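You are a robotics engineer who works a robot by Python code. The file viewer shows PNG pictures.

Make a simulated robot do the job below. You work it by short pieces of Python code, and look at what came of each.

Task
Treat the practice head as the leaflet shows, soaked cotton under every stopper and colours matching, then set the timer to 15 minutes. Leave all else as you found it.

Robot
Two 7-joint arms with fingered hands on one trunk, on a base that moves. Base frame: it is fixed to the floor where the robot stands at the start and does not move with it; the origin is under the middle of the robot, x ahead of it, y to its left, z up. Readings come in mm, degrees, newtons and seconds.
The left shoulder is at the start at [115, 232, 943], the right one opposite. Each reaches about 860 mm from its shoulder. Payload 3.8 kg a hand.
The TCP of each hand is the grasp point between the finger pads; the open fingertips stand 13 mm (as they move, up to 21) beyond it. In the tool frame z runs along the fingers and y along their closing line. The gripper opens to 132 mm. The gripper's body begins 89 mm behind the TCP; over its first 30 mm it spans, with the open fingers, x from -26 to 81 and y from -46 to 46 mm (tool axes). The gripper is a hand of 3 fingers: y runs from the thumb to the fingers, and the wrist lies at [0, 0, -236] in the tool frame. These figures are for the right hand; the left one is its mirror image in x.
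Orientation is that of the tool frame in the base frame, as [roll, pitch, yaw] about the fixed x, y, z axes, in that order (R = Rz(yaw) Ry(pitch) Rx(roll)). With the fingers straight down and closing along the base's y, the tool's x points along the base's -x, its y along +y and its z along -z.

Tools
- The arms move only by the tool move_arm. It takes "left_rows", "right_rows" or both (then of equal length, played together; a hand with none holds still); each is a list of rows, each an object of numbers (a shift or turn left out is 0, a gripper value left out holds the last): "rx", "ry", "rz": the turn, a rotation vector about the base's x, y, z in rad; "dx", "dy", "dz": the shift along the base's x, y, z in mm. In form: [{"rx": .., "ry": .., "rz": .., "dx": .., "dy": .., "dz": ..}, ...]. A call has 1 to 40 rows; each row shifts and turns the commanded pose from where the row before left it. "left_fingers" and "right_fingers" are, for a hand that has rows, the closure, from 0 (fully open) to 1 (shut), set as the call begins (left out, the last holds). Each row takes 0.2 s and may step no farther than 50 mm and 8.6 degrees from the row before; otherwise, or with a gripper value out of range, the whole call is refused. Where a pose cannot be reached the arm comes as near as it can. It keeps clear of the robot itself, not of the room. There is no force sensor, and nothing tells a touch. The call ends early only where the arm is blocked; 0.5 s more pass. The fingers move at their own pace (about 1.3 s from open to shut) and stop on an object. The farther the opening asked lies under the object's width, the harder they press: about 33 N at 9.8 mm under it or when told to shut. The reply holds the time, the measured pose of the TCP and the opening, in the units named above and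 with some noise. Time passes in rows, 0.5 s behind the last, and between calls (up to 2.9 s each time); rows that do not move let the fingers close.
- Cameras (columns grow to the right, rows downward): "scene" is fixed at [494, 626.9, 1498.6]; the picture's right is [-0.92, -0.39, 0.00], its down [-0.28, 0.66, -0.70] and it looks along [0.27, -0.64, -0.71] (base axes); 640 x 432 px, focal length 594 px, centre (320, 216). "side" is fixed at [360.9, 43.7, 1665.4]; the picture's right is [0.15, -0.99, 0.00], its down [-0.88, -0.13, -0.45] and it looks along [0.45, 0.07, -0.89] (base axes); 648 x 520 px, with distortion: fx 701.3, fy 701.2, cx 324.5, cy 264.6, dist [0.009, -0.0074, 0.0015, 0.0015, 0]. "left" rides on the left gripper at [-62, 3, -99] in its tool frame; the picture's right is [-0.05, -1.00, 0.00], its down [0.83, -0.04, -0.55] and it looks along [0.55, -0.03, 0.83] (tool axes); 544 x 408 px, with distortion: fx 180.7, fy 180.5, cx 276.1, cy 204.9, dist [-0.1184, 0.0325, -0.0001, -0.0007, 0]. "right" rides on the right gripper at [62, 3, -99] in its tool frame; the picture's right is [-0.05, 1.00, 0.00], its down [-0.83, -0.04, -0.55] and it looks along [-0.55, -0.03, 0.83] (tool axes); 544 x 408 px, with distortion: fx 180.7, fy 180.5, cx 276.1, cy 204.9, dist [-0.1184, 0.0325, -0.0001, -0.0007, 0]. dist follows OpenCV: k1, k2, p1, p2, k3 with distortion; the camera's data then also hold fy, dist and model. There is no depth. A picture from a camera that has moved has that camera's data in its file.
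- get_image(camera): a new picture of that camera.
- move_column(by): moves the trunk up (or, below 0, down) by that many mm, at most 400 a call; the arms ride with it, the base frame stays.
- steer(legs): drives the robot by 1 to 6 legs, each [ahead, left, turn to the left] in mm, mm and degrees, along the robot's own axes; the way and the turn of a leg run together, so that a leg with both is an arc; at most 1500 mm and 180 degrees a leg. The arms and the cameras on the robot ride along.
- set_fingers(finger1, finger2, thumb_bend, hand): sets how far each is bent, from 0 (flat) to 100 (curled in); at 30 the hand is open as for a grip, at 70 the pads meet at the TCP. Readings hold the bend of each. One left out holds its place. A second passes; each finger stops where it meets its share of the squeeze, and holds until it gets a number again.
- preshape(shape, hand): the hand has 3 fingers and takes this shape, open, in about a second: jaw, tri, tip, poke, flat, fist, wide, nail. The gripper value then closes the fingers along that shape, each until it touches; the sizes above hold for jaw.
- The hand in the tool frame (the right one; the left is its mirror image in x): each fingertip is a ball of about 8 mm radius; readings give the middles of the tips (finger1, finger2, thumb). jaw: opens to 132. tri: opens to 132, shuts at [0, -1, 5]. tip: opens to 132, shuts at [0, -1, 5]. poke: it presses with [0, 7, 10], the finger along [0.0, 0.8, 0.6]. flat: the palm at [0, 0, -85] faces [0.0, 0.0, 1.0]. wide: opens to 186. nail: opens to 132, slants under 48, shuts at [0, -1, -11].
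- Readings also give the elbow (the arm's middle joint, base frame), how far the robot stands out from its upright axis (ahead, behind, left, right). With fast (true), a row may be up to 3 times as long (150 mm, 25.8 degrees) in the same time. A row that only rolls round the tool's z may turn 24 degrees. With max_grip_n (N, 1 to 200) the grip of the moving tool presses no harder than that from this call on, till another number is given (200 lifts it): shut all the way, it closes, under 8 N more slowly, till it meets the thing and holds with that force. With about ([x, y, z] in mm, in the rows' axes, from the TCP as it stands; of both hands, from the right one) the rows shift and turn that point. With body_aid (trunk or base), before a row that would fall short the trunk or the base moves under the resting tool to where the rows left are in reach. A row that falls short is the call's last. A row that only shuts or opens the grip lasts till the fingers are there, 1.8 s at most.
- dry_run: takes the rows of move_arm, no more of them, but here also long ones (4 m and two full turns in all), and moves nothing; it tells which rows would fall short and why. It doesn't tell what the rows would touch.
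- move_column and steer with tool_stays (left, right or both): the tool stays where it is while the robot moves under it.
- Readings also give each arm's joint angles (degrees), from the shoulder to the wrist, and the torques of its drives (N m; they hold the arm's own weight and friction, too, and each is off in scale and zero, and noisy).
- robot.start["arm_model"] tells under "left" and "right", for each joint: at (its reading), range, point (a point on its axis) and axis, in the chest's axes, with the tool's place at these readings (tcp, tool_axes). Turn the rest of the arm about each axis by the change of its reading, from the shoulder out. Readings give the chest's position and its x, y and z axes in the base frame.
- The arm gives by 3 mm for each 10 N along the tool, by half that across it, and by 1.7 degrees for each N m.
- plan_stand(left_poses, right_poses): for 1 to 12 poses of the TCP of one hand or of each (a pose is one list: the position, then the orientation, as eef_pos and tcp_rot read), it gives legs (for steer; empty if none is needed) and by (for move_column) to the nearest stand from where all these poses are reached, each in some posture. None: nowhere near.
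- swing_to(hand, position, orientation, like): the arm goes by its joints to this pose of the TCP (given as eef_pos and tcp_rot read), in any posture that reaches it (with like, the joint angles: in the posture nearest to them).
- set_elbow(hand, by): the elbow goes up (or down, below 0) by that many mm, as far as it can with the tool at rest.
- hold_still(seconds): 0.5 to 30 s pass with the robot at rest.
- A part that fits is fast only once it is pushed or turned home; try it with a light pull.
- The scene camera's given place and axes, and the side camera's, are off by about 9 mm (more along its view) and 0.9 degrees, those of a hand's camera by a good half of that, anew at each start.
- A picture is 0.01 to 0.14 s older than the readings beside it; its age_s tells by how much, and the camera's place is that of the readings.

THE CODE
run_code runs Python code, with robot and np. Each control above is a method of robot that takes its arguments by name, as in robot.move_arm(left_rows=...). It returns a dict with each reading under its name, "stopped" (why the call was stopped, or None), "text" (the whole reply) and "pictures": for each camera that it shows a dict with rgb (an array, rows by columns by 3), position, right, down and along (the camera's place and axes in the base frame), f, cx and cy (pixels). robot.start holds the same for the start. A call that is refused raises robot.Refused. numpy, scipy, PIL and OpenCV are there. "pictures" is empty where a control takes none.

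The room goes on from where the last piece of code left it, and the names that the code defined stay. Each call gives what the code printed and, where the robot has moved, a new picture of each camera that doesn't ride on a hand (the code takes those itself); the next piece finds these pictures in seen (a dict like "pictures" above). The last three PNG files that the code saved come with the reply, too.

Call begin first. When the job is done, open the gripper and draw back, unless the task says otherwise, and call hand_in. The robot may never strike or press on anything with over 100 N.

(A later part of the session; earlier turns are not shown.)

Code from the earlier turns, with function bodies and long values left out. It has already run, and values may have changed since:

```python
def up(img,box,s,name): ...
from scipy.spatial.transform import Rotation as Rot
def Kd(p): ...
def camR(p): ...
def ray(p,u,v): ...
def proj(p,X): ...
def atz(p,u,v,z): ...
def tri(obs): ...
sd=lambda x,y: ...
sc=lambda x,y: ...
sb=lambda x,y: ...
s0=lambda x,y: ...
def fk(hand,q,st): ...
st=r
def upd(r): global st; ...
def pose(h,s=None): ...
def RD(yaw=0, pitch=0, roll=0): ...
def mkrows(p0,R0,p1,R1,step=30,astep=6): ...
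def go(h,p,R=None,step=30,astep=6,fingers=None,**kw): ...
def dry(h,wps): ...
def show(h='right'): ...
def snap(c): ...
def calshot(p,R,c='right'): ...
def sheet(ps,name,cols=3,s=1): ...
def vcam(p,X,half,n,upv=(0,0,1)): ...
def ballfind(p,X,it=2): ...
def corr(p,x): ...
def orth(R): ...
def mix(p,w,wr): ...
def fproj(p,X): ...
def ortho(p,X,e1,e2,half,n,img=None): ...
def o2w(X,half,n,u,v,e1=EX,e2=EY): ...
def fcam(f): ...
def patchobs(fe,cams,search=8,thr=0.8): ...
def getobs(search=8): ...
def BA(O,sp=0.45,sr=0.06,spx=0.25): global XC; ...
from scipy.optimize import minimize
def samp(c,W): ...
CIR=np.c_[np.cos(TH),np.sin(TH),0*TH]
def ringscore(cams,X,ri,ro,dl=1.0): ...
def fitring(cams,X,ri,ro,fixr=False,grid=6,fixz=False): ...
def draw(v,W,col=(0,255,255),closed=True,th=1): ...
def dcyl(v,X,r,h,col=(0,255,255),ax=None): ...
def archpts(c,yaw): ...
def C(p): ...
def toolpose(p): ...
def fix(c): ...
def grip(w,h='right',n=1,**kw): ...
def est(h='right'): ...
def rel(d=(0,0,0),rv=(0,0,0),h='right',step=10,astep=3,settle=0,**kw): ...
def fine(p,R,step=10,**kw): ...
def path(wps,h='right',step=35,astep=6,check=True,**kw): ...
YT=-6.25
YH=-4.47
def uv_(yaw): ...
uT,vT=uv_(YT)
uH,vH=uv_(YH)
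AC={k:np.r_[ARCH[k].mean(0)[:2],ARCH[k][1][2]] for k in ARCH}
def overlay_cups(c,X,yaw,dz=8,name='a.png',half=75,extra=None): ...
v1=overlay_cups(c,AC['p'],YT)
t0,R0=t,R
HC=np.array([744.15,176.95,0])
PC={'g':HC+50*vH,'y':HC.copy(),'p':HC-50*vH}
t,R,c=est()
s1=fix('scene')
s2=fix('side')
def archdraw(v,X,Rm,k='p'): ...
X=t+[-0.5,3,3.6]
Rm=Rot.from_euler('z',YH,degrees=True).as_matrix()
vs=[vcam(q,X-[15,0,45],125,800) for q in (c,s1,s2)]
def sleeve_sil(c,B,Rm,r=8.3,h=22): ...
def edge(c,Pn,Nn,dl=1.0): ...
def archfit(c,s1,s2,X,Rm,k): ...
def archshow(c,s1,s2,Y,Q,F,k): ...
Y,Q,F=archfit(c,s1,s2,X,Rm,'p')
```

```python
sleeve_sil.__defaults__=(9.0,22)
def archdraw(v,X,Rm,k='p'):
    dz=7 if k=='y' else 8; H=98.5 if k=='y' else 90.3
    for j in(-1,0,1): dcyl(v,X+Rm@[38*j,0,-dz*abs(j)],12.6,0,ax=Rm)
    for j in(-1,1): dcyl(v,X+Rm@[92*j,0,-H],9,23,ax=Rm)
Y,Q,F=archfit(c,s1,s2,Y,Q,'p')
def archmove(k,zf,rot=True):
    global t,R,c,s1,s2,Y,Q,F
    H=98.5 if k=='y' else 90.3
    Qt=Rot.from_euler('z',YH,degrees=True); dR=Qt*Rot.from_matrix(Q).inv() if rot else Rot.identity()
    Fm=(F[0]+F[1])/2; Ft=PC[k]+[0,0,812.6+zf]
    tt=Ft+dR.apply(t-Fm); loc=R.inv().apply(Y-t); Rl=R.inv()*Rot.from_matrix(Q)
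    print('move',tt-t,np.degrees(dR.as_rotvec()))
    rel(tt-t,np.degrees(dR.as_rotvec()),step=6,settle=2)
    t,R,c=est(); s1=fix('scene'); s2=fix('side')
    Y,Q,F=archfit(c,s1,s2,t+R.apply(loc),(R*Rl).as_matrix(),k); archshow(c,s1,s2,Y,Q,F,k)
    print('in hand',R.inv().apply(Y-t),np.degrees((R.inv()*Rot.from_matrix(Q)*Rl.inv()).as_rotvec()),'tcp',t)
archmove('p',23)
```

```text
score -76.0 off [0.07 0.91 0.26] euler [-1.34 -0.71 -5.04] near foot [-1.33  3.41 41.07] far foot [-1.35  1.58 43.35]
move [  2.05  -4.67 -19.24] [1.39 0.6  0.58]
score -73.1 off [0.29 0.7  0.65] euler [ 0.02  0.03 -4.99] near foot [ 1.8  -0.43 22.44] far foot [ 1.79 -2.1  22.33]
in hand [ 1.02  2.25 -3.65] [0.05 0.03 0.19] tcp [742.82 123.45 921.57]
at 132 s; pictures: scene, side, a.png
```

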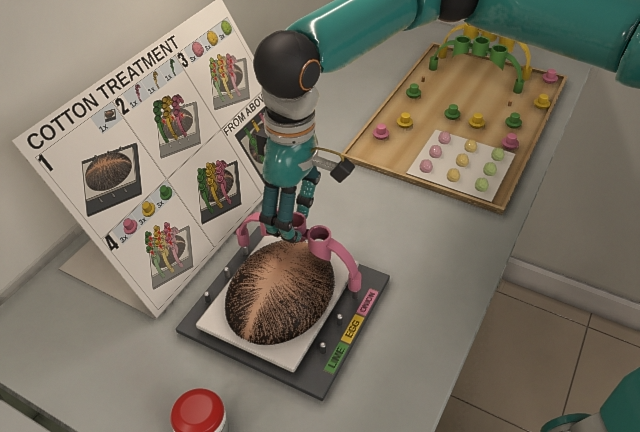

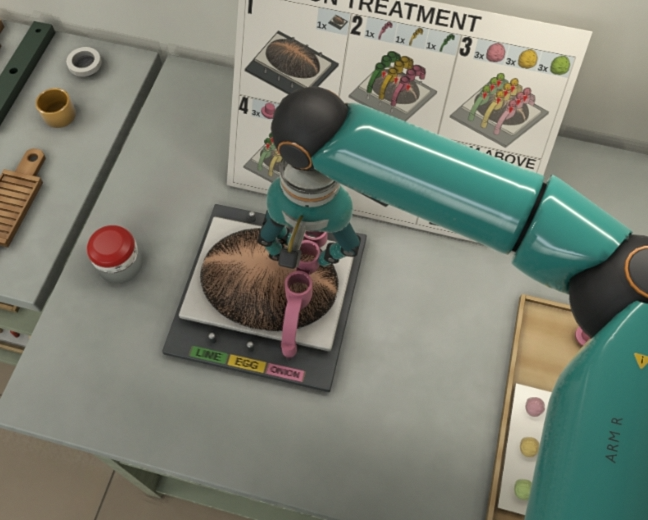

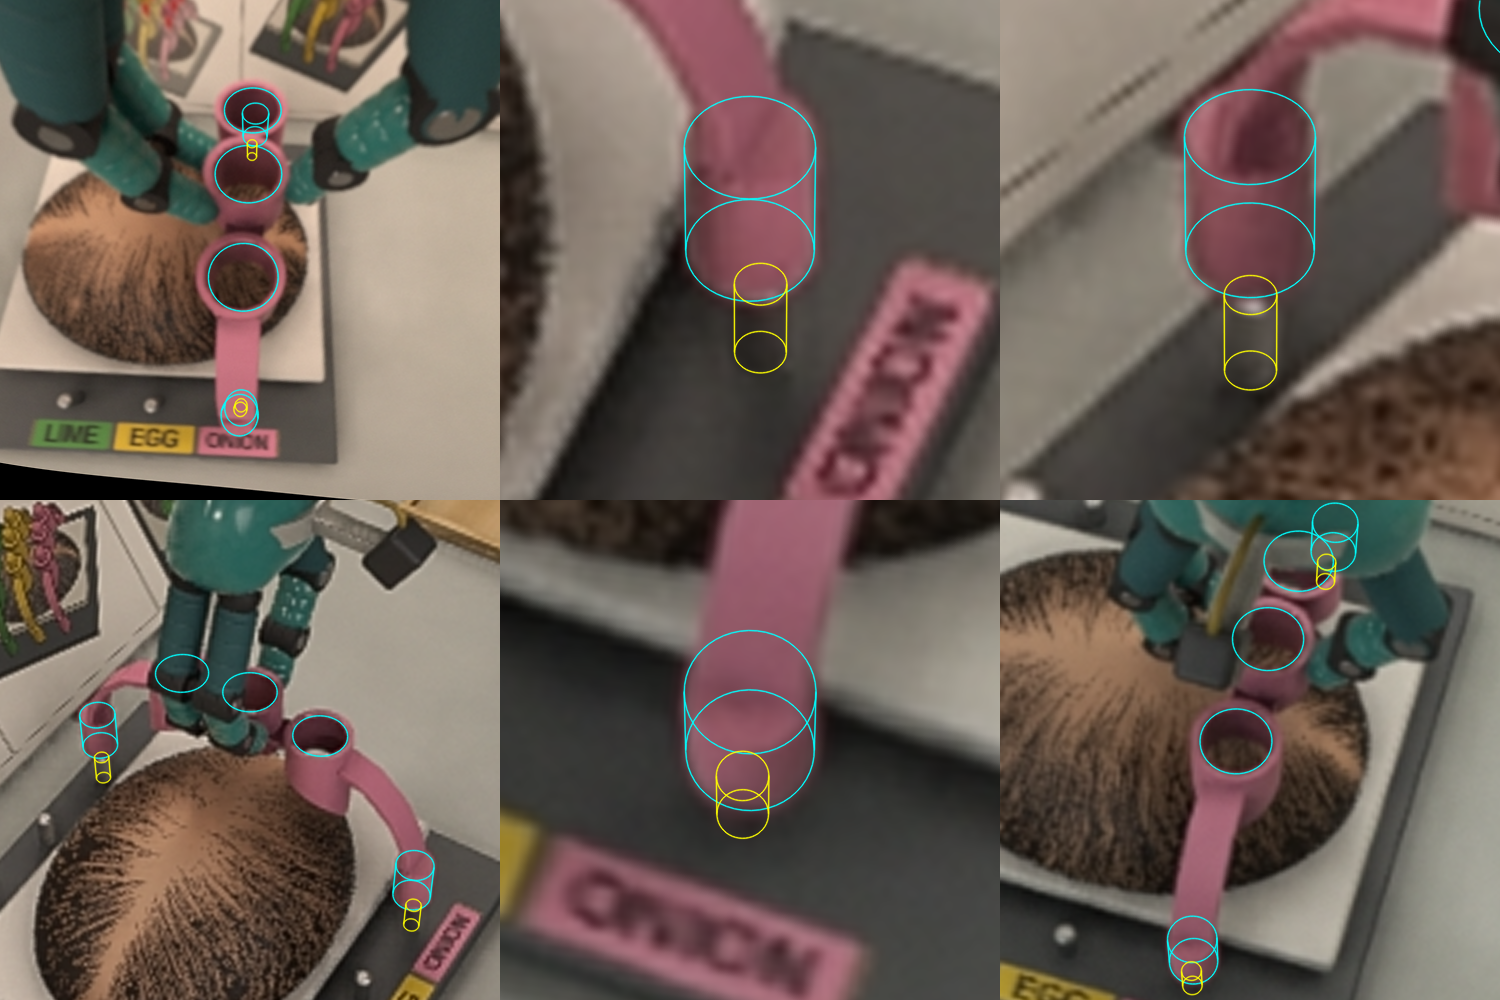

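```python
archmove('p',20)
```

```text
move [-1.72  1.44 -2.39] [-0.02 -0.03  0.52]
score -73.6 off [-0.69  0.02 -0.12] euler [ 0.09  0.02 -4.44] near foot [ 0.04 -0.11 20.73] far foot [ 0.04 -0.03 20.68]
in hand [ 0.1   3.11 -4.4 ] [-0.15 -0.11 -0.06] tcp [740.16 123.9  919.12]
at 133 s; pictures: scene, side, a.png
```

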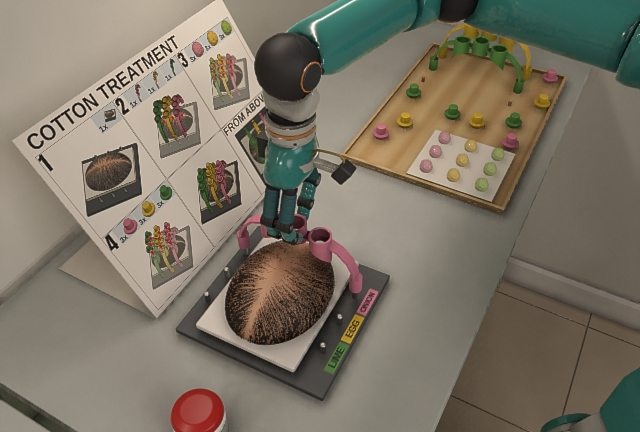

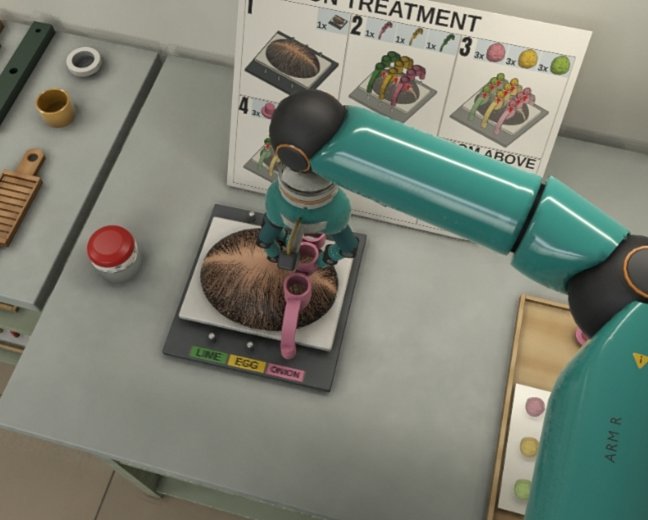

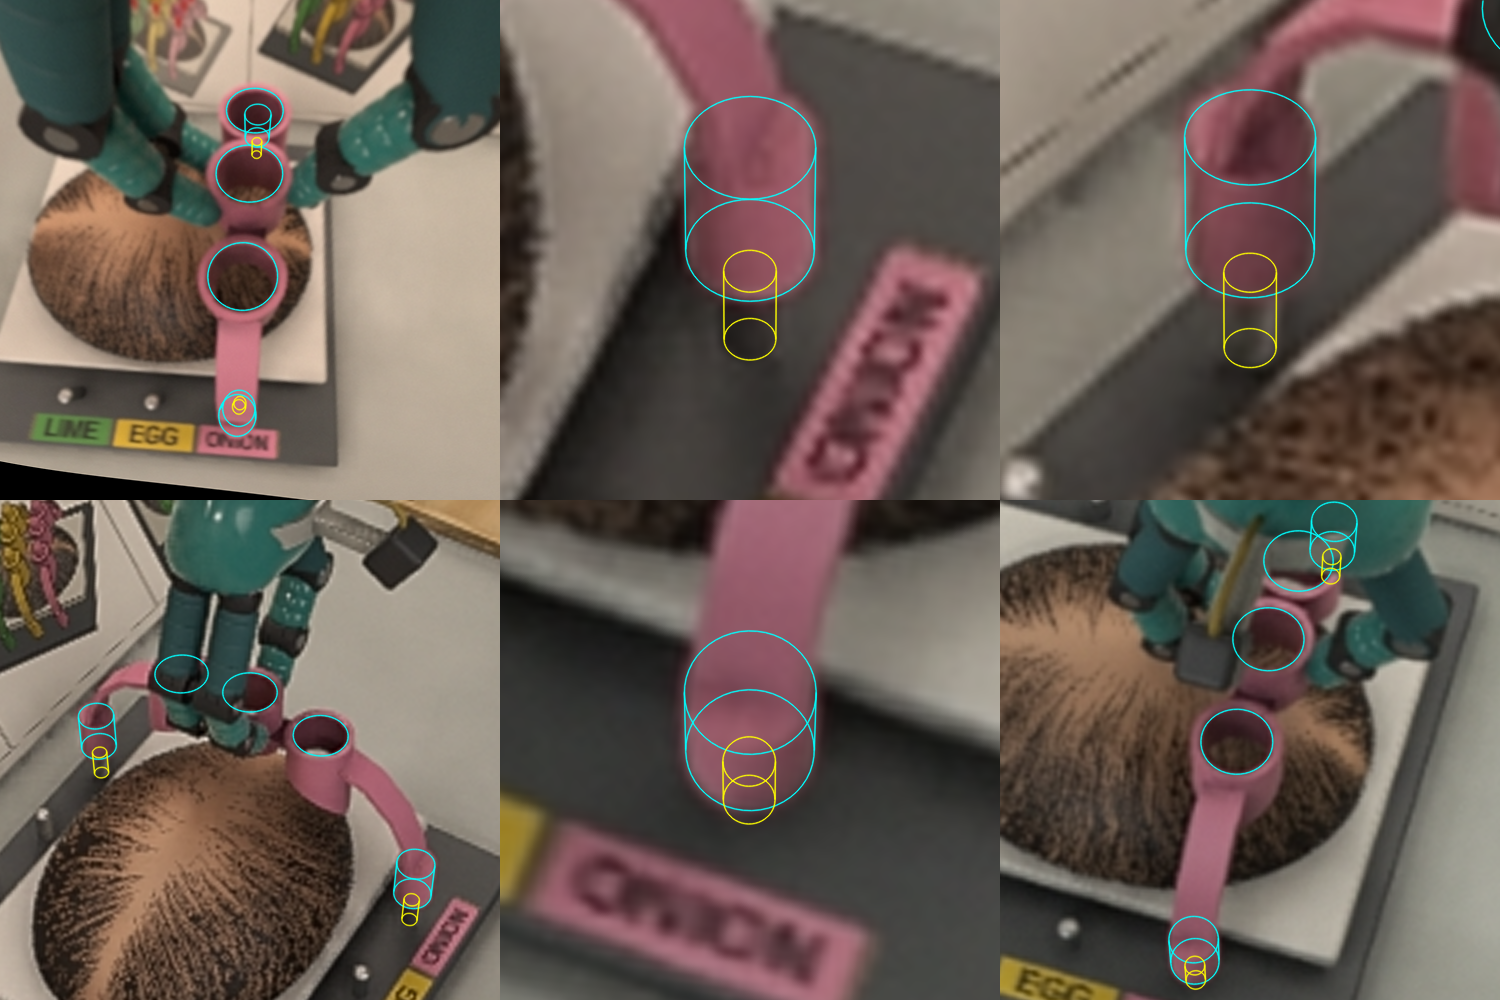

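```python
print(st['right_joint torques'])
archmove('p',10); print(st['right_joint torques'])
if abs((F[0][2]+F[1][2])/2-822.6)<2:
    archmove('p',0); print(st['right_joint torques'])
```

```text
[14.69, 5.97, 6.63, -0.37, 0.12, 0.25, 0.03]
move [ -0.05   0.21 -10.7 ] [-0.09 -0.01 -0.03]
score -74.0 off [-0.16  0.05 -0.16] euler [ 0.11 -0.01 -4.42] near foot [-0.27 -0.24  8.26] far foot [-0.27 -0.09  8.3 ]
in hand [ 0.81  3.01 -4.82] [-0.05 -0.03  0.05] tcp [740.51 123.87 906.27]
[14.65, 6.64, 6.26, 0.17, 0.11, 0.26, 0.06]
move [ 0.31  0.3  -8.27] [-0.11  0.02 -0.05]
score -71.2 off [-0.3  -0.4   0.22] euler [-0.09  0.02 -4.66] near foot [0.32 0.71 0.08] far foot [0.31 0.1  0.  ]
in hand [ 0.45  3.54 -3.98] [ 0.19 -0.04  0.25] tcp [740.83 124.17 898.86]
[15.37, 7.17, 6.48, 0.29, 0.12, 0.23, 0.05]
at 135 s; pictures: scene, side, a.png
```

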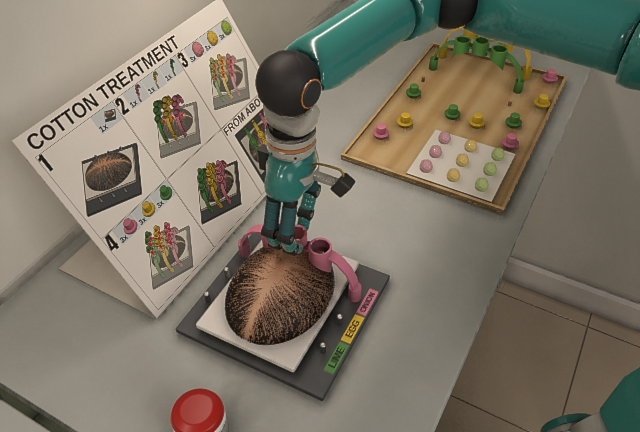

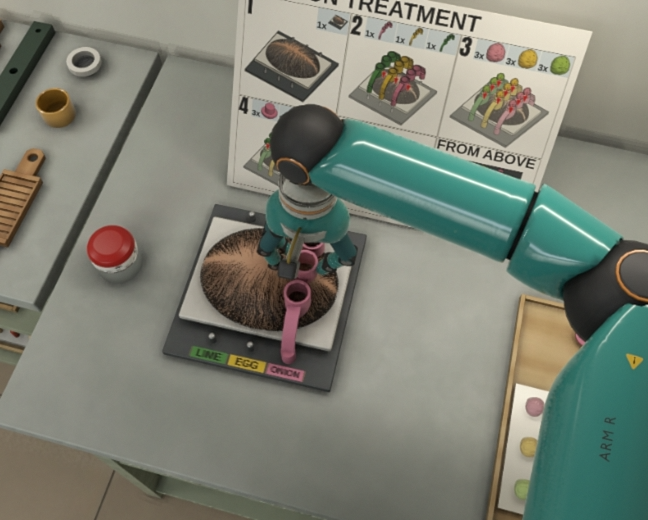

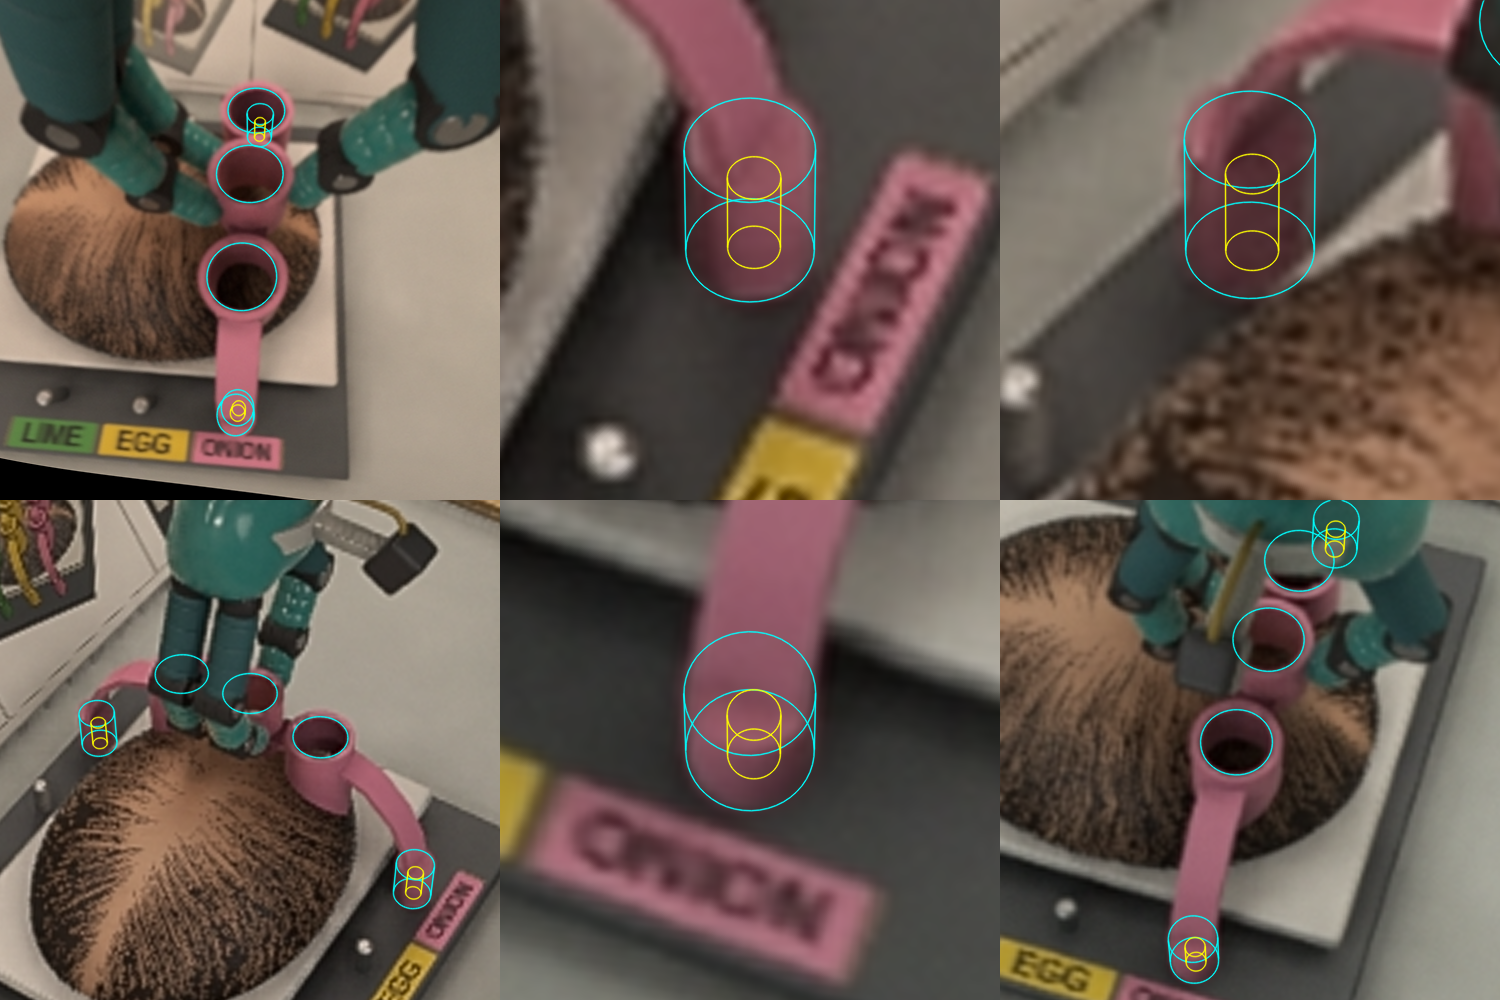

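```python
def refit(k):
    global t,R,c,s1,s2,Y,Q,F
    t,R,c=est(); s1=fix('scene'); s2=fix('side'); Y,Q,F=archfit(c,s1,s2,Y,Q,k); print('tcp',t,st['right_joint torques'])
rel([0,0,-3],step=1.5,settle=2); refit('p')
rel([0,0,2],step=2)
grip(36,n=3); refit('p')
rel([0,0,30],step=8,settle=1); refit('p'); archshow(c,s1,s2,Y,Q,F,'p'); FIN={'p':(Y,Q)}
```

```text
score -71.9 off [-0.21 -0.46  0.31] euler [ 0.05  0.01 -4.66] near foot [0.28 0.75 0.11] far foot [0.28 0.15 0.07]
tcp [740.9  124.16 898.49] [13.9, 5.72, 5.33, -0.08, 0.13, 0.21, 0.04]
score -73.5 off [-0.21 -0.39  0.25] euler [ 0.17 -0.02 -4.65] near foot [0.33 0.78 0.08] far foot [0.32 0.2  0.14]
tcp [740.84 124.18 898.46] [15.33, 6.64, 6.36, 0.08, 0.14, 0.19, 0.02]
score -75.3 off [-0.07 -0.68  0.21] euler [ 0.11  0.02 -4.69] near foot [0.35 0.77 0.06] far foot [0.35 0.07 0.  ]
tcp [741.57 125.   928.38] [15.48, 5.8, 6.29, -0.66, 0.2, 0.15, 0.02]
at 139 s; pictures: scene, side, a.png
```

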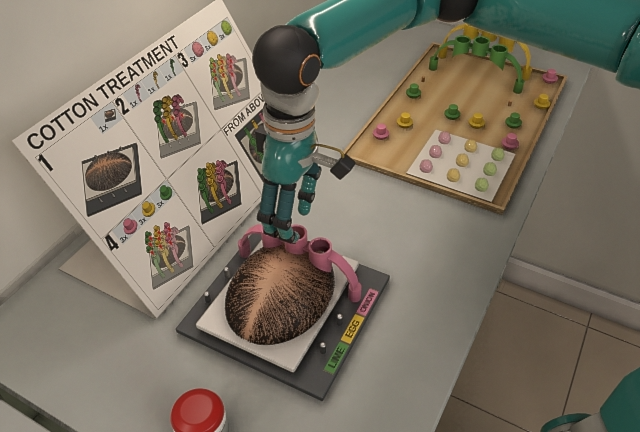

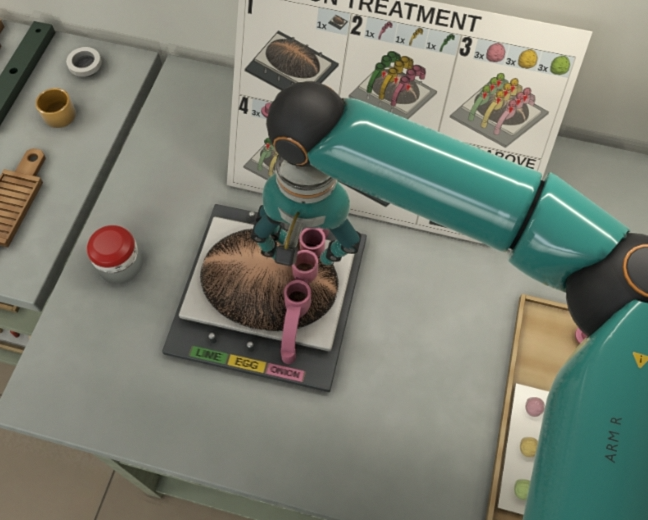

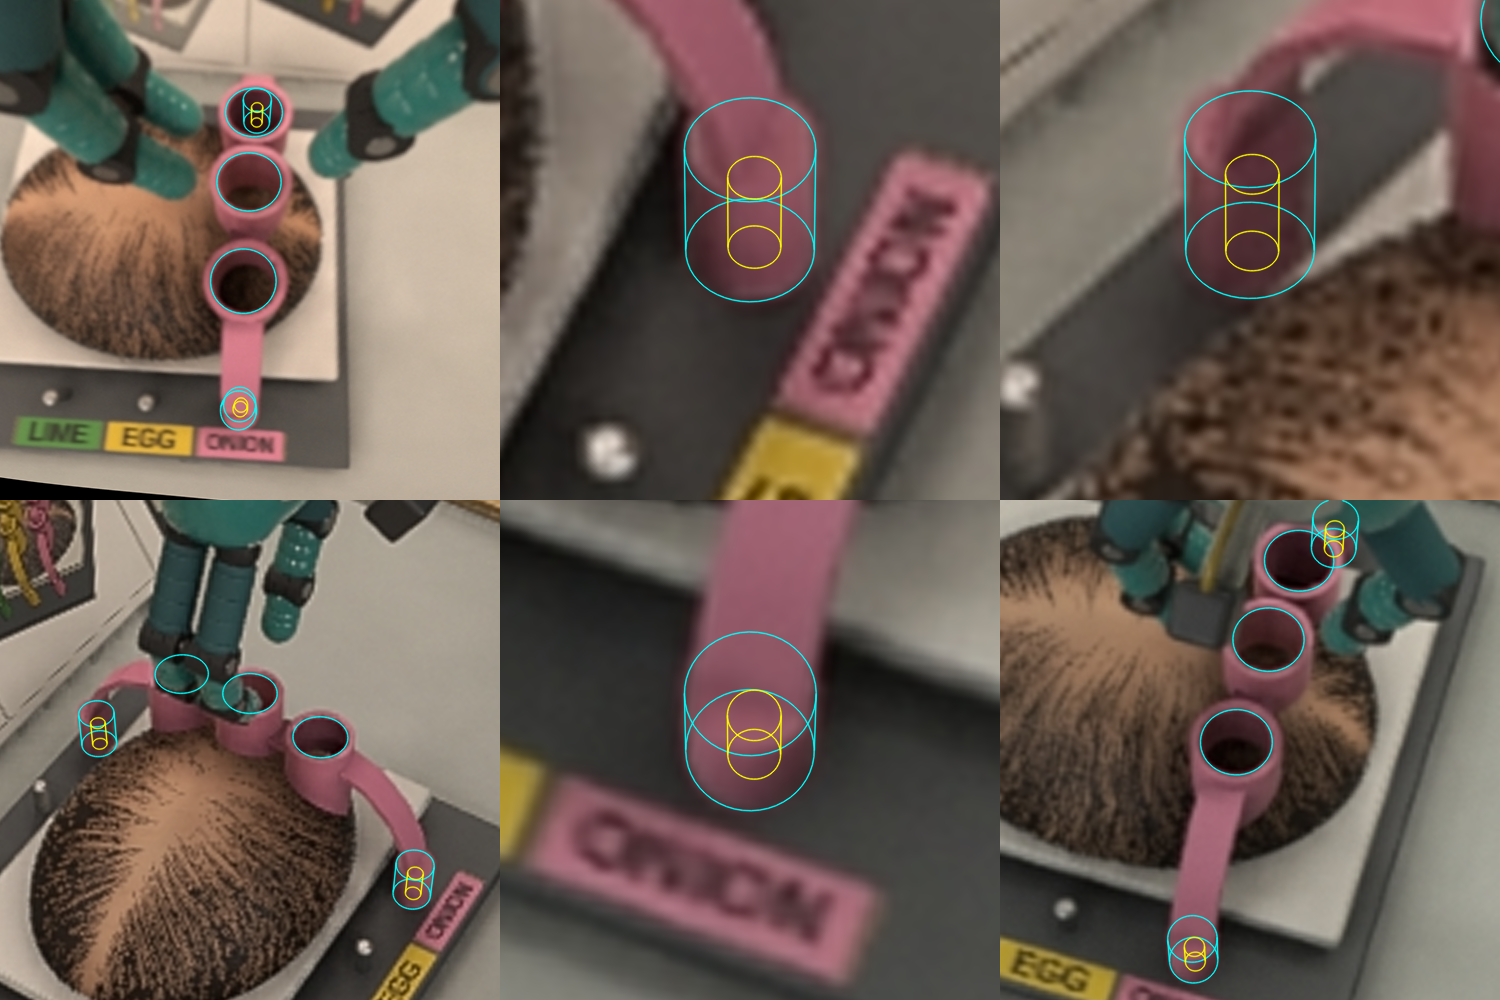

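```python
def cuprel(c,k):
    ds=[]
    for j in (-1,0):
        X0=AC[k]+j*38*uT-[0,0,(7 if k=='y' else 8)*abs(j)]
        ds.append(fitring([c],X0,12.6,None,fixr=True,grid=2,fixz=True)[0]-X0)
    return ds
def archpick_hover(k,dy,yo):
    global t,R,c
    Rg=RD(YT+yo); _,vg=uv_(YT+yo); G=AC[k]+dy*vg+[0,0,-2.5]
    grip(33.5)
    path([(pose('right')[0]*[1,1,0]+[0,0,990],RD(YH)),([660,-120,995],Rg),(G+[0,0,80],Rg),(G+[0,0,30],Rg)]); show()
    for dz in (22,16):
        t,R,c=est(); ds=cuprel(c,k); d=np.mean(ds,0); print('cups',ds,'err',t-G-d)
        rel(G+d+[0,0,dz]-t,np.degrees((Rg*R.inv()).as_rotvec()),step=6,settle=1)
    t,R,c=est(); ds=cuprel(c,k); d=np.mean(ds,0); print('cups',ds,'err',t-G-d,np.degrees((R*Rg.inv()).as_rotvec()))
    sheet([overlay_cups(c,AC[k],YT),vcam(fix('scene'),AC[k],75,800)],'a.png',2)
    return G+d,Rg
G,Rg=archpick_hover('g',-0.7,12)
```

```text
right [614.4, -494.1, 924.6] [-179.8, -0.1, -174.1] w 33.5 q [92.3, 140.3, -109.1, 83.0, 117.9, -69.9, -111.6] elb [350.4, -392.5, 1250.8] base [132.8, 81.7, 30.2] t 144.0
cups [array([0.86, 0.48, 0.  ]), array([1.05, 0.74, 0.  ])] err [-1.64 -0.82 30.17]
cups [array([0.46, 0.4 , 0.  ]), array([0.98, 0.64, 0.  ])] err [-0.67  0.61 23.18]
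cups [array([0.55, 0.73, 0.  ]), array([0.72, 0.83, 0.  ])] err [ 0.43  0.09 15.22] [-0.05 -0.27 -0.32]
at 146 s; pictures: scene, side, a.png
```

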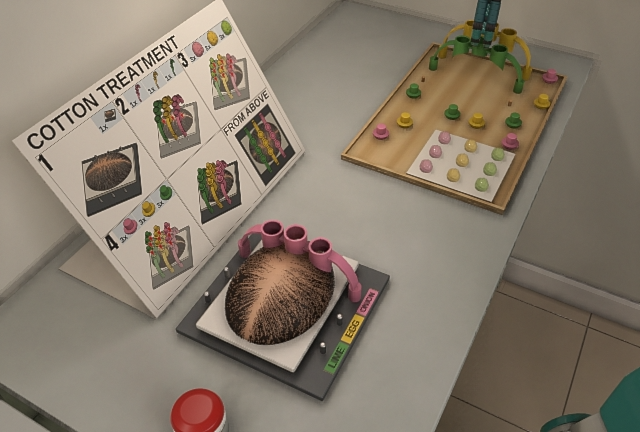

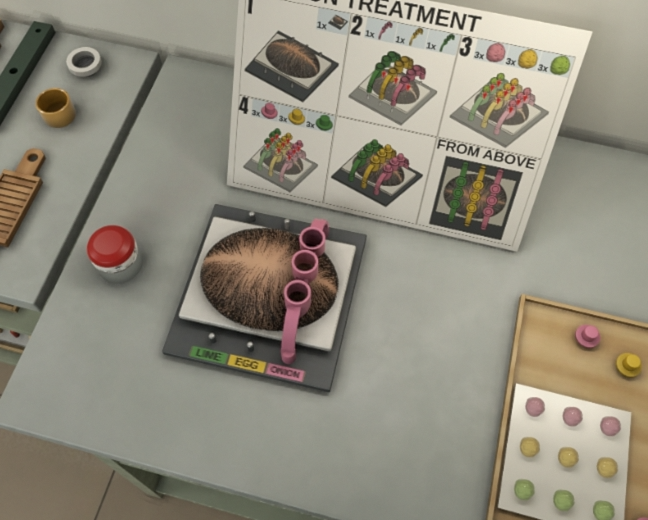

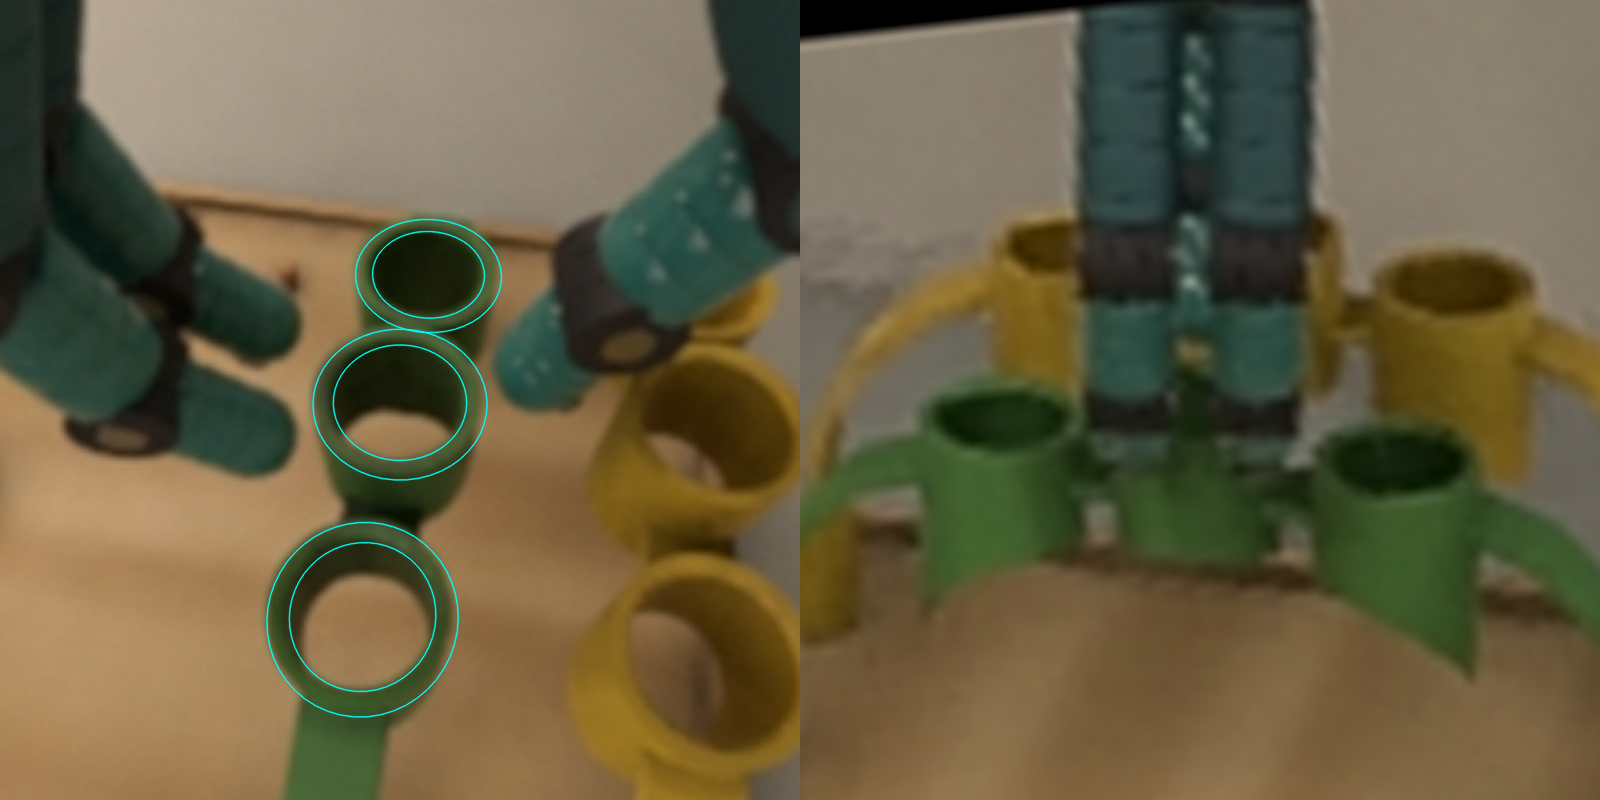

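```python
def archpick_grab(k,G,Rg):
    global t,R,c,LOC,RL
    rel(G+[0,-0.3,0]-t,step=5,settle=1)
    t,R,c=est(); ds=cuprel(c,k); d=np.mean(ds,0); print('cups',ds,'err',t-G); v0=overlay_cups(c,AC[k],YT)
    grip(0,n=1,max_grip_n=14); upd(robot.hold_still(seconds=0.6)); print(st['right_gripper_width'],st['right_fingertips'])
    t,R,c=est(); LOC=np.array([0.6,2.7,R.inv().apply(AC[k]-t)[2]-0.5]); RL=R.inv()*Rot.from_euler('z',YT,degrees=True)
    rel([0,0,24],step=5,settle=1)
    t,R,c=est(); print(st['right_gripper_width'])
    sheet([v0,overlay_cups(c,t+R.apply(LOC),YT),vcam(fix('scene'),AC[k]-[0,0,20],130,800)],'a.png',3,0.7)
archpick_grab('g',G,Rg)
```

```text
cups [array([-0.23, -0.36,  0.  ]), array([ 0.01, -0.2 ,  0.  ])] err [-0.59 -1.06  0.68]
23.4 [[12.7, 20.1, 5.1], [-11.9, 18.8, 5.0], [0.3, -20.7, 4.1]]
23.4
at 150 s; pictures: scene, side, a.png
```

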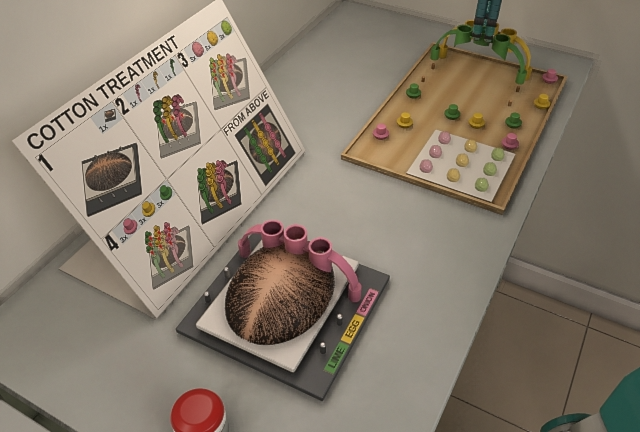

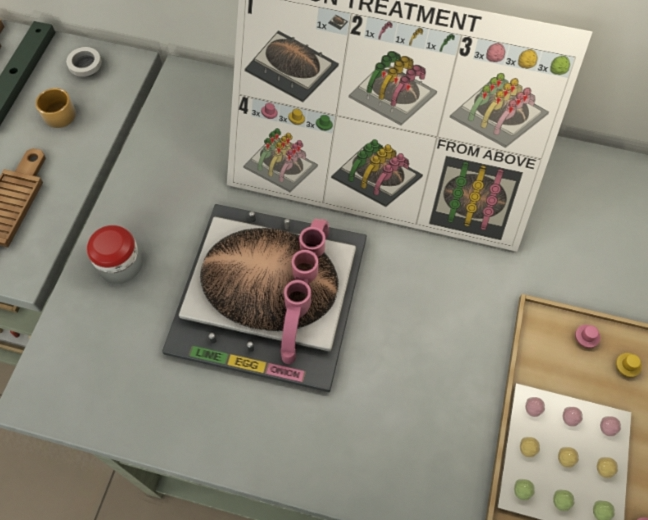

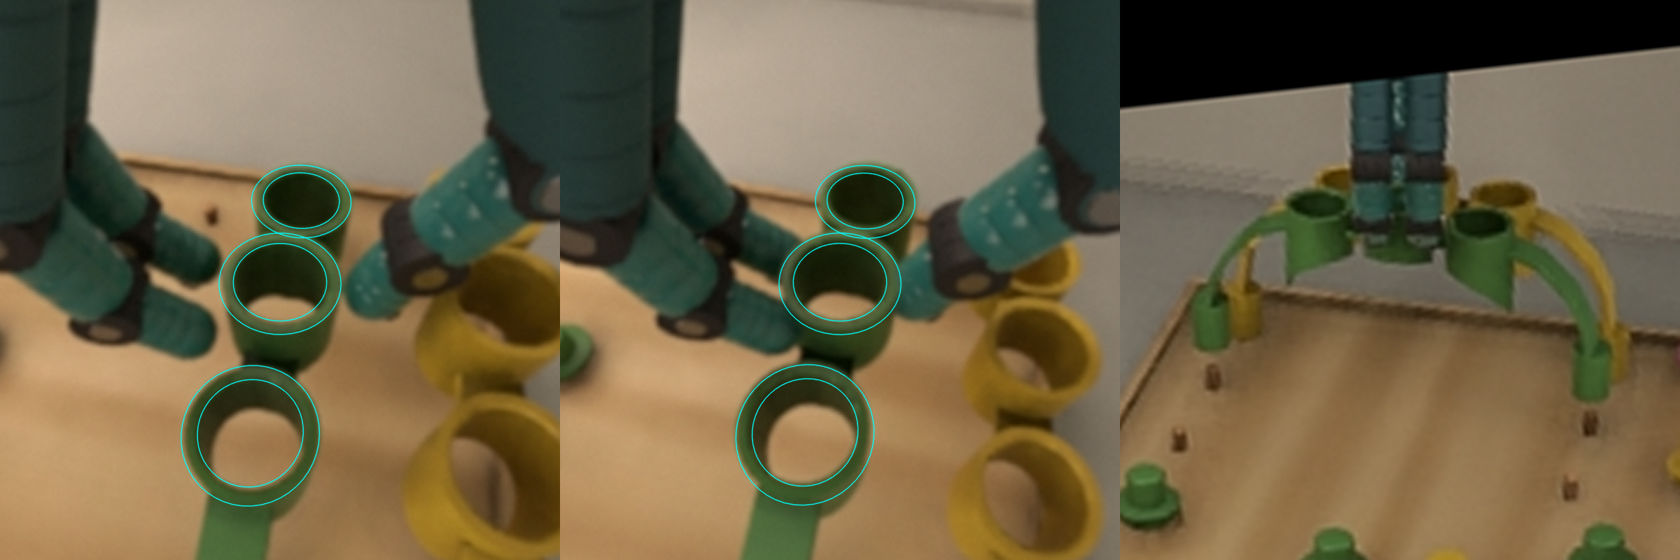

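```python
def archcarry(k,z=940):
    global t,R,c,s1,s2,Y,Q,F
    Rp=Rot.from_euler('z',YH,degrees=True)*RL.inv(); tp=PC[k]-Rp.apply(LOC)*[1,1,0]
    rel([0,0,90],step=20)
    path([([660,-120,1015],pose('right')[1]),(tp+[0,0,1015],Rp),(tp+[0,0,z+25],Rp)],step=30)
    t,R,c=est(); rel(tp+[0,0,z]-t,np.degrees((Rp*R.inv()).as_rotvec()),step=10,settle=2); show()
    t,R,c=est(); s1=fix('scene'); s2=fix('side')
    Y,Q,F=archfit(c,s1,s2,t+R.apply(LOC),(R*RL).as_matrix(),k); Y,Q,F=archfit(c,s1,s2,Y,Q,k); archshow(c,s1,s2,Y,Q,F,k)
archcarry('g')
```

```text
right [749.8, 225.8, 940.1] [-179.9, 0.3, -172.7] w 23.4 q [99.7, 49.3, -62.5, 70.7, 86.6, -97.4, -24.7] elb [630.7, -45.0, 1140.5] base [132.7, 81.7, 30.2] t 158.2
score -65.8 off [0.01 0.65 0.29] euler [-0.85 -0.44 -6.16] near foot [ 2.11  1.93 40.12] far foot [ 2.03 -3.49 41.53]
score -65.8 off [0.01 0.63 0.3 ] euler [-0.86 -0.44 -6.16] near foot [ 2.12  1.94 40.1 ] far foot [ 2.03 -3.49 41.52]
at 158 s; pictures: scene, side, a.png
```

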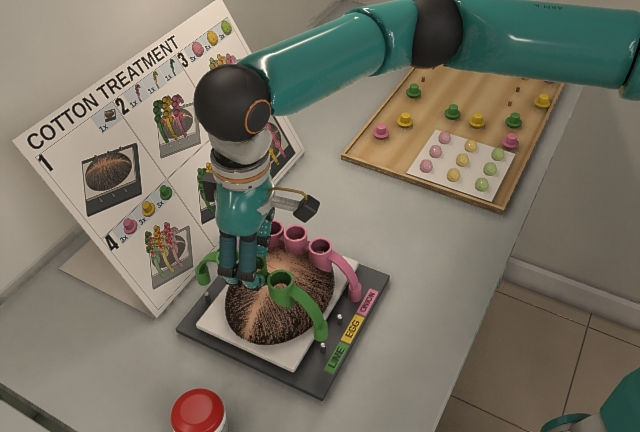

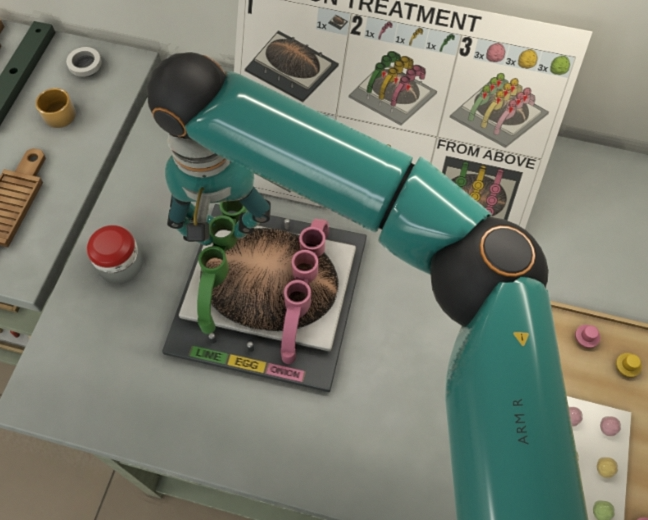

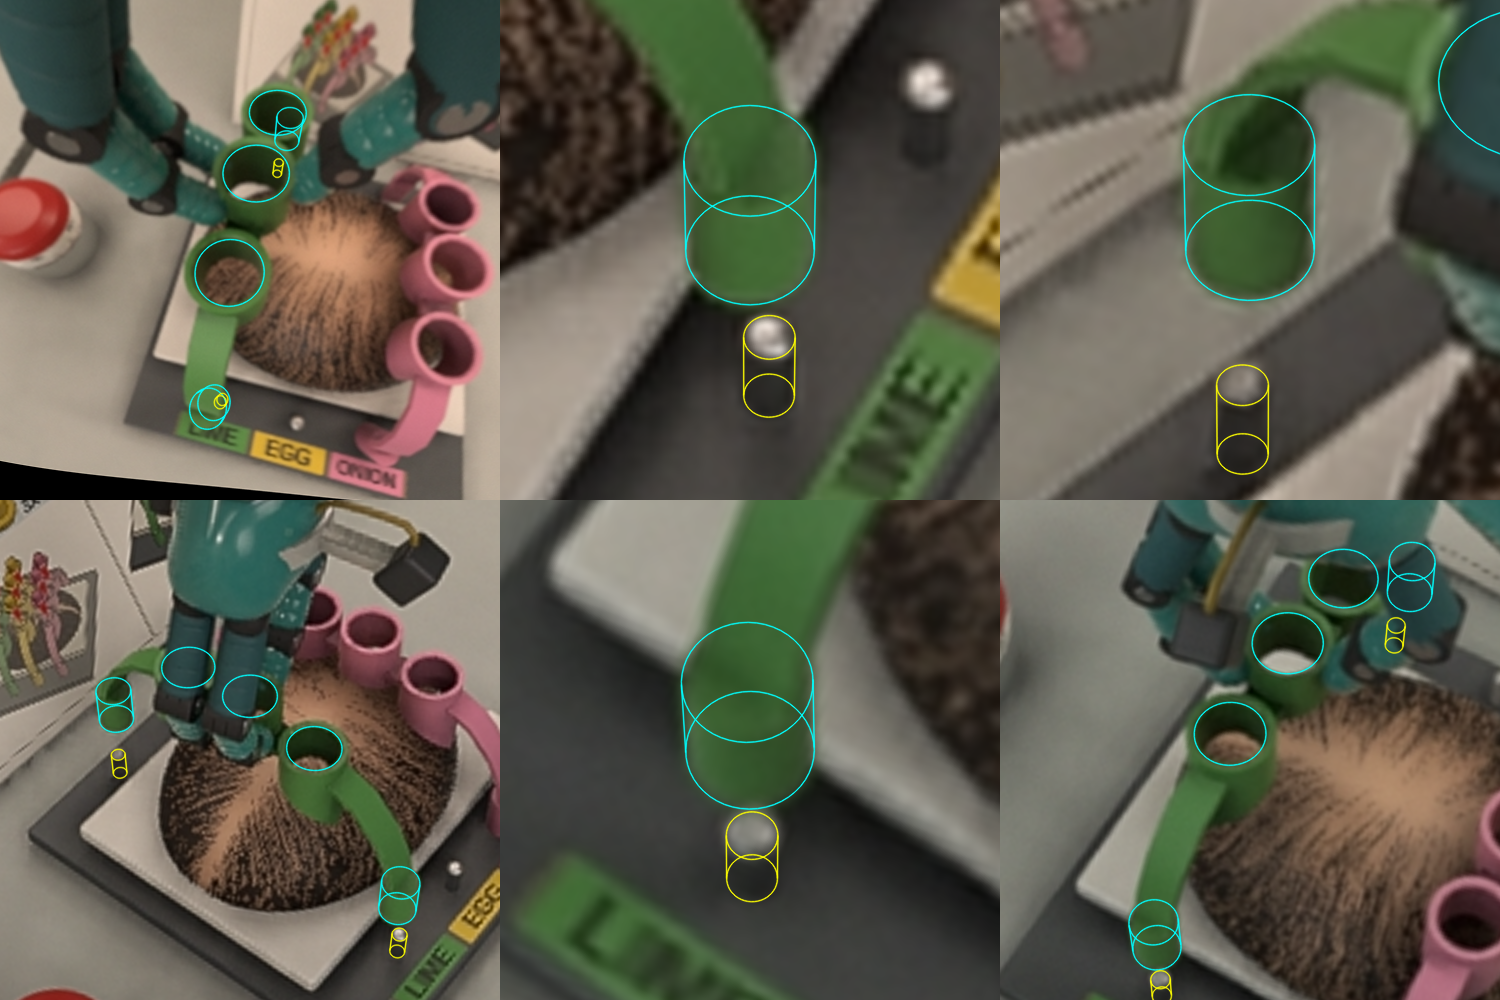

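```python
archmove('g',25); archmove('g',20.5)
```

```text
move [ -1.43  -0.42 -15.83] [0.89 0.36 1.7 ]
score -61.1 off [-0.29 -0.4  -0.03] euler [-0.26 -0.11 -4.9 ] near foot [ 1.35  0.19 24.13] far foot [ 1.34 -1.2  24.5 ]
in hand [-0.1   2.97 -3.49] [0.15 0.04 0.14] tcp [749.56 223.71 923.69]
move [-1.14  0.2  -3.83] [0.27 0.09 0.43]
score -60.2 off [-0.64  0.25  0.07] euler [ 0.38  0.07 -4.04] near foot [-0.84 -0.34 21.08] far foot [-0.85  1.02 20.84]
in hand [-0.63  2.15 -3.  ] [-0.05 -0.08 -0.01] tcp [747.03 224.44 920.81]
at 160 s; pictures: scene, side, a.png
```

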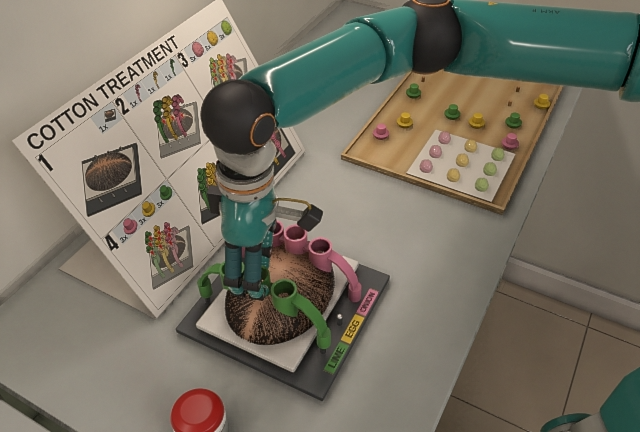

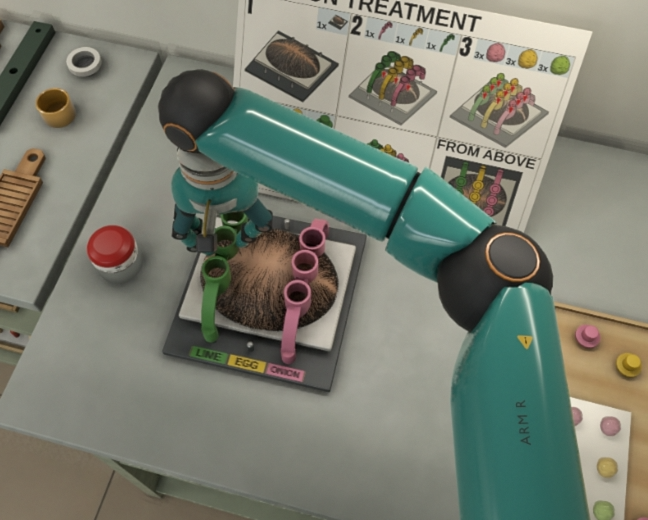

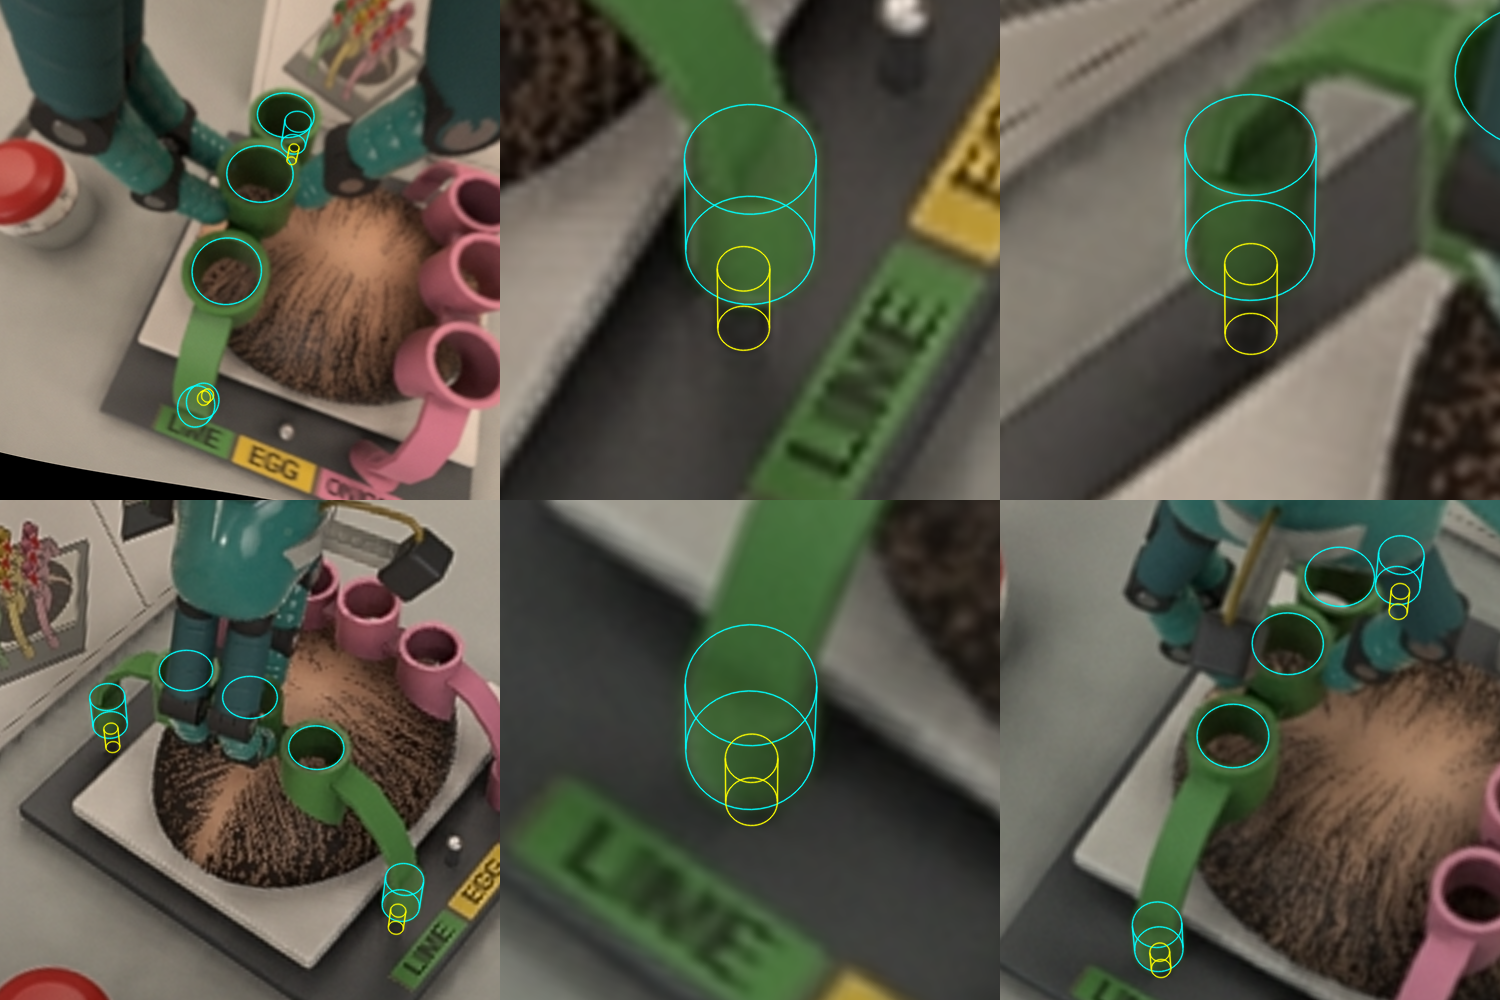

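```python
def archseat(k,wopen=36):
    archmove(k,11)
    if abs((F[0][2]+F[1][2])/2-823.6)>2.5 or abs(F[0][2]-F[1][2])>2: print('not following'); return
    archmove(k,0)
    rel([0,0,-3],step=1.5,settle=2); refit(k)
    if max(F[0][2],F[1][2])>813.8: print('not down'); return
    rel([0,0,2],step=2); grip(wopen,n=3); rel([0,0,30],step=8,settle=1); refit(k); archshow(c,s1,s2,Y,Q,F,k); FIN[k]=(Y,Q)
archseat('g')
```

```text
move [ 0.73  0.18 -9.94] [-0.38 -0.04 -0.42]
score -60.8 off [-0.53  0.35  0.13] euler [-0.26 -0.25 -4.58] near foot [ 0.39  0.23 10.97] far foot [ 0.39 -0.11 11.76]
in hand [-0.56  2.09 -2.82] [ 0.08 -0.07  0.03] tcp [747.86 225.15 911.42]
move [ -0.05  -0.46 -11.38] [0.28 0.23 0.11]
score -60.8 off [ 0.01 -0.66 -0.02] euler [ 0.21 -0.33 -4.54] near foot [ 0.56 -0.39 -0.07] far foot [ 0.56 -0.61  0.99]
in hand [ 0.07  3.24 -3.47] [-0.5  -0.64 -0.01] tcp [748.58 222.81 899.85]
score -60.8 off [-0.1   0.55  0.12] euler [-0.   -0.35 -4.45] near foot [ 0.45 -0.49  0.16] far foot [ 0.44 -0.42  1.28]
tcp [748.24 224.63 899.75] [13.99, 4.42, 3.42, 0.6, 0.25, 0.18, 0.05]
not down
at 163 s; pictures: scene, side, a.png
```

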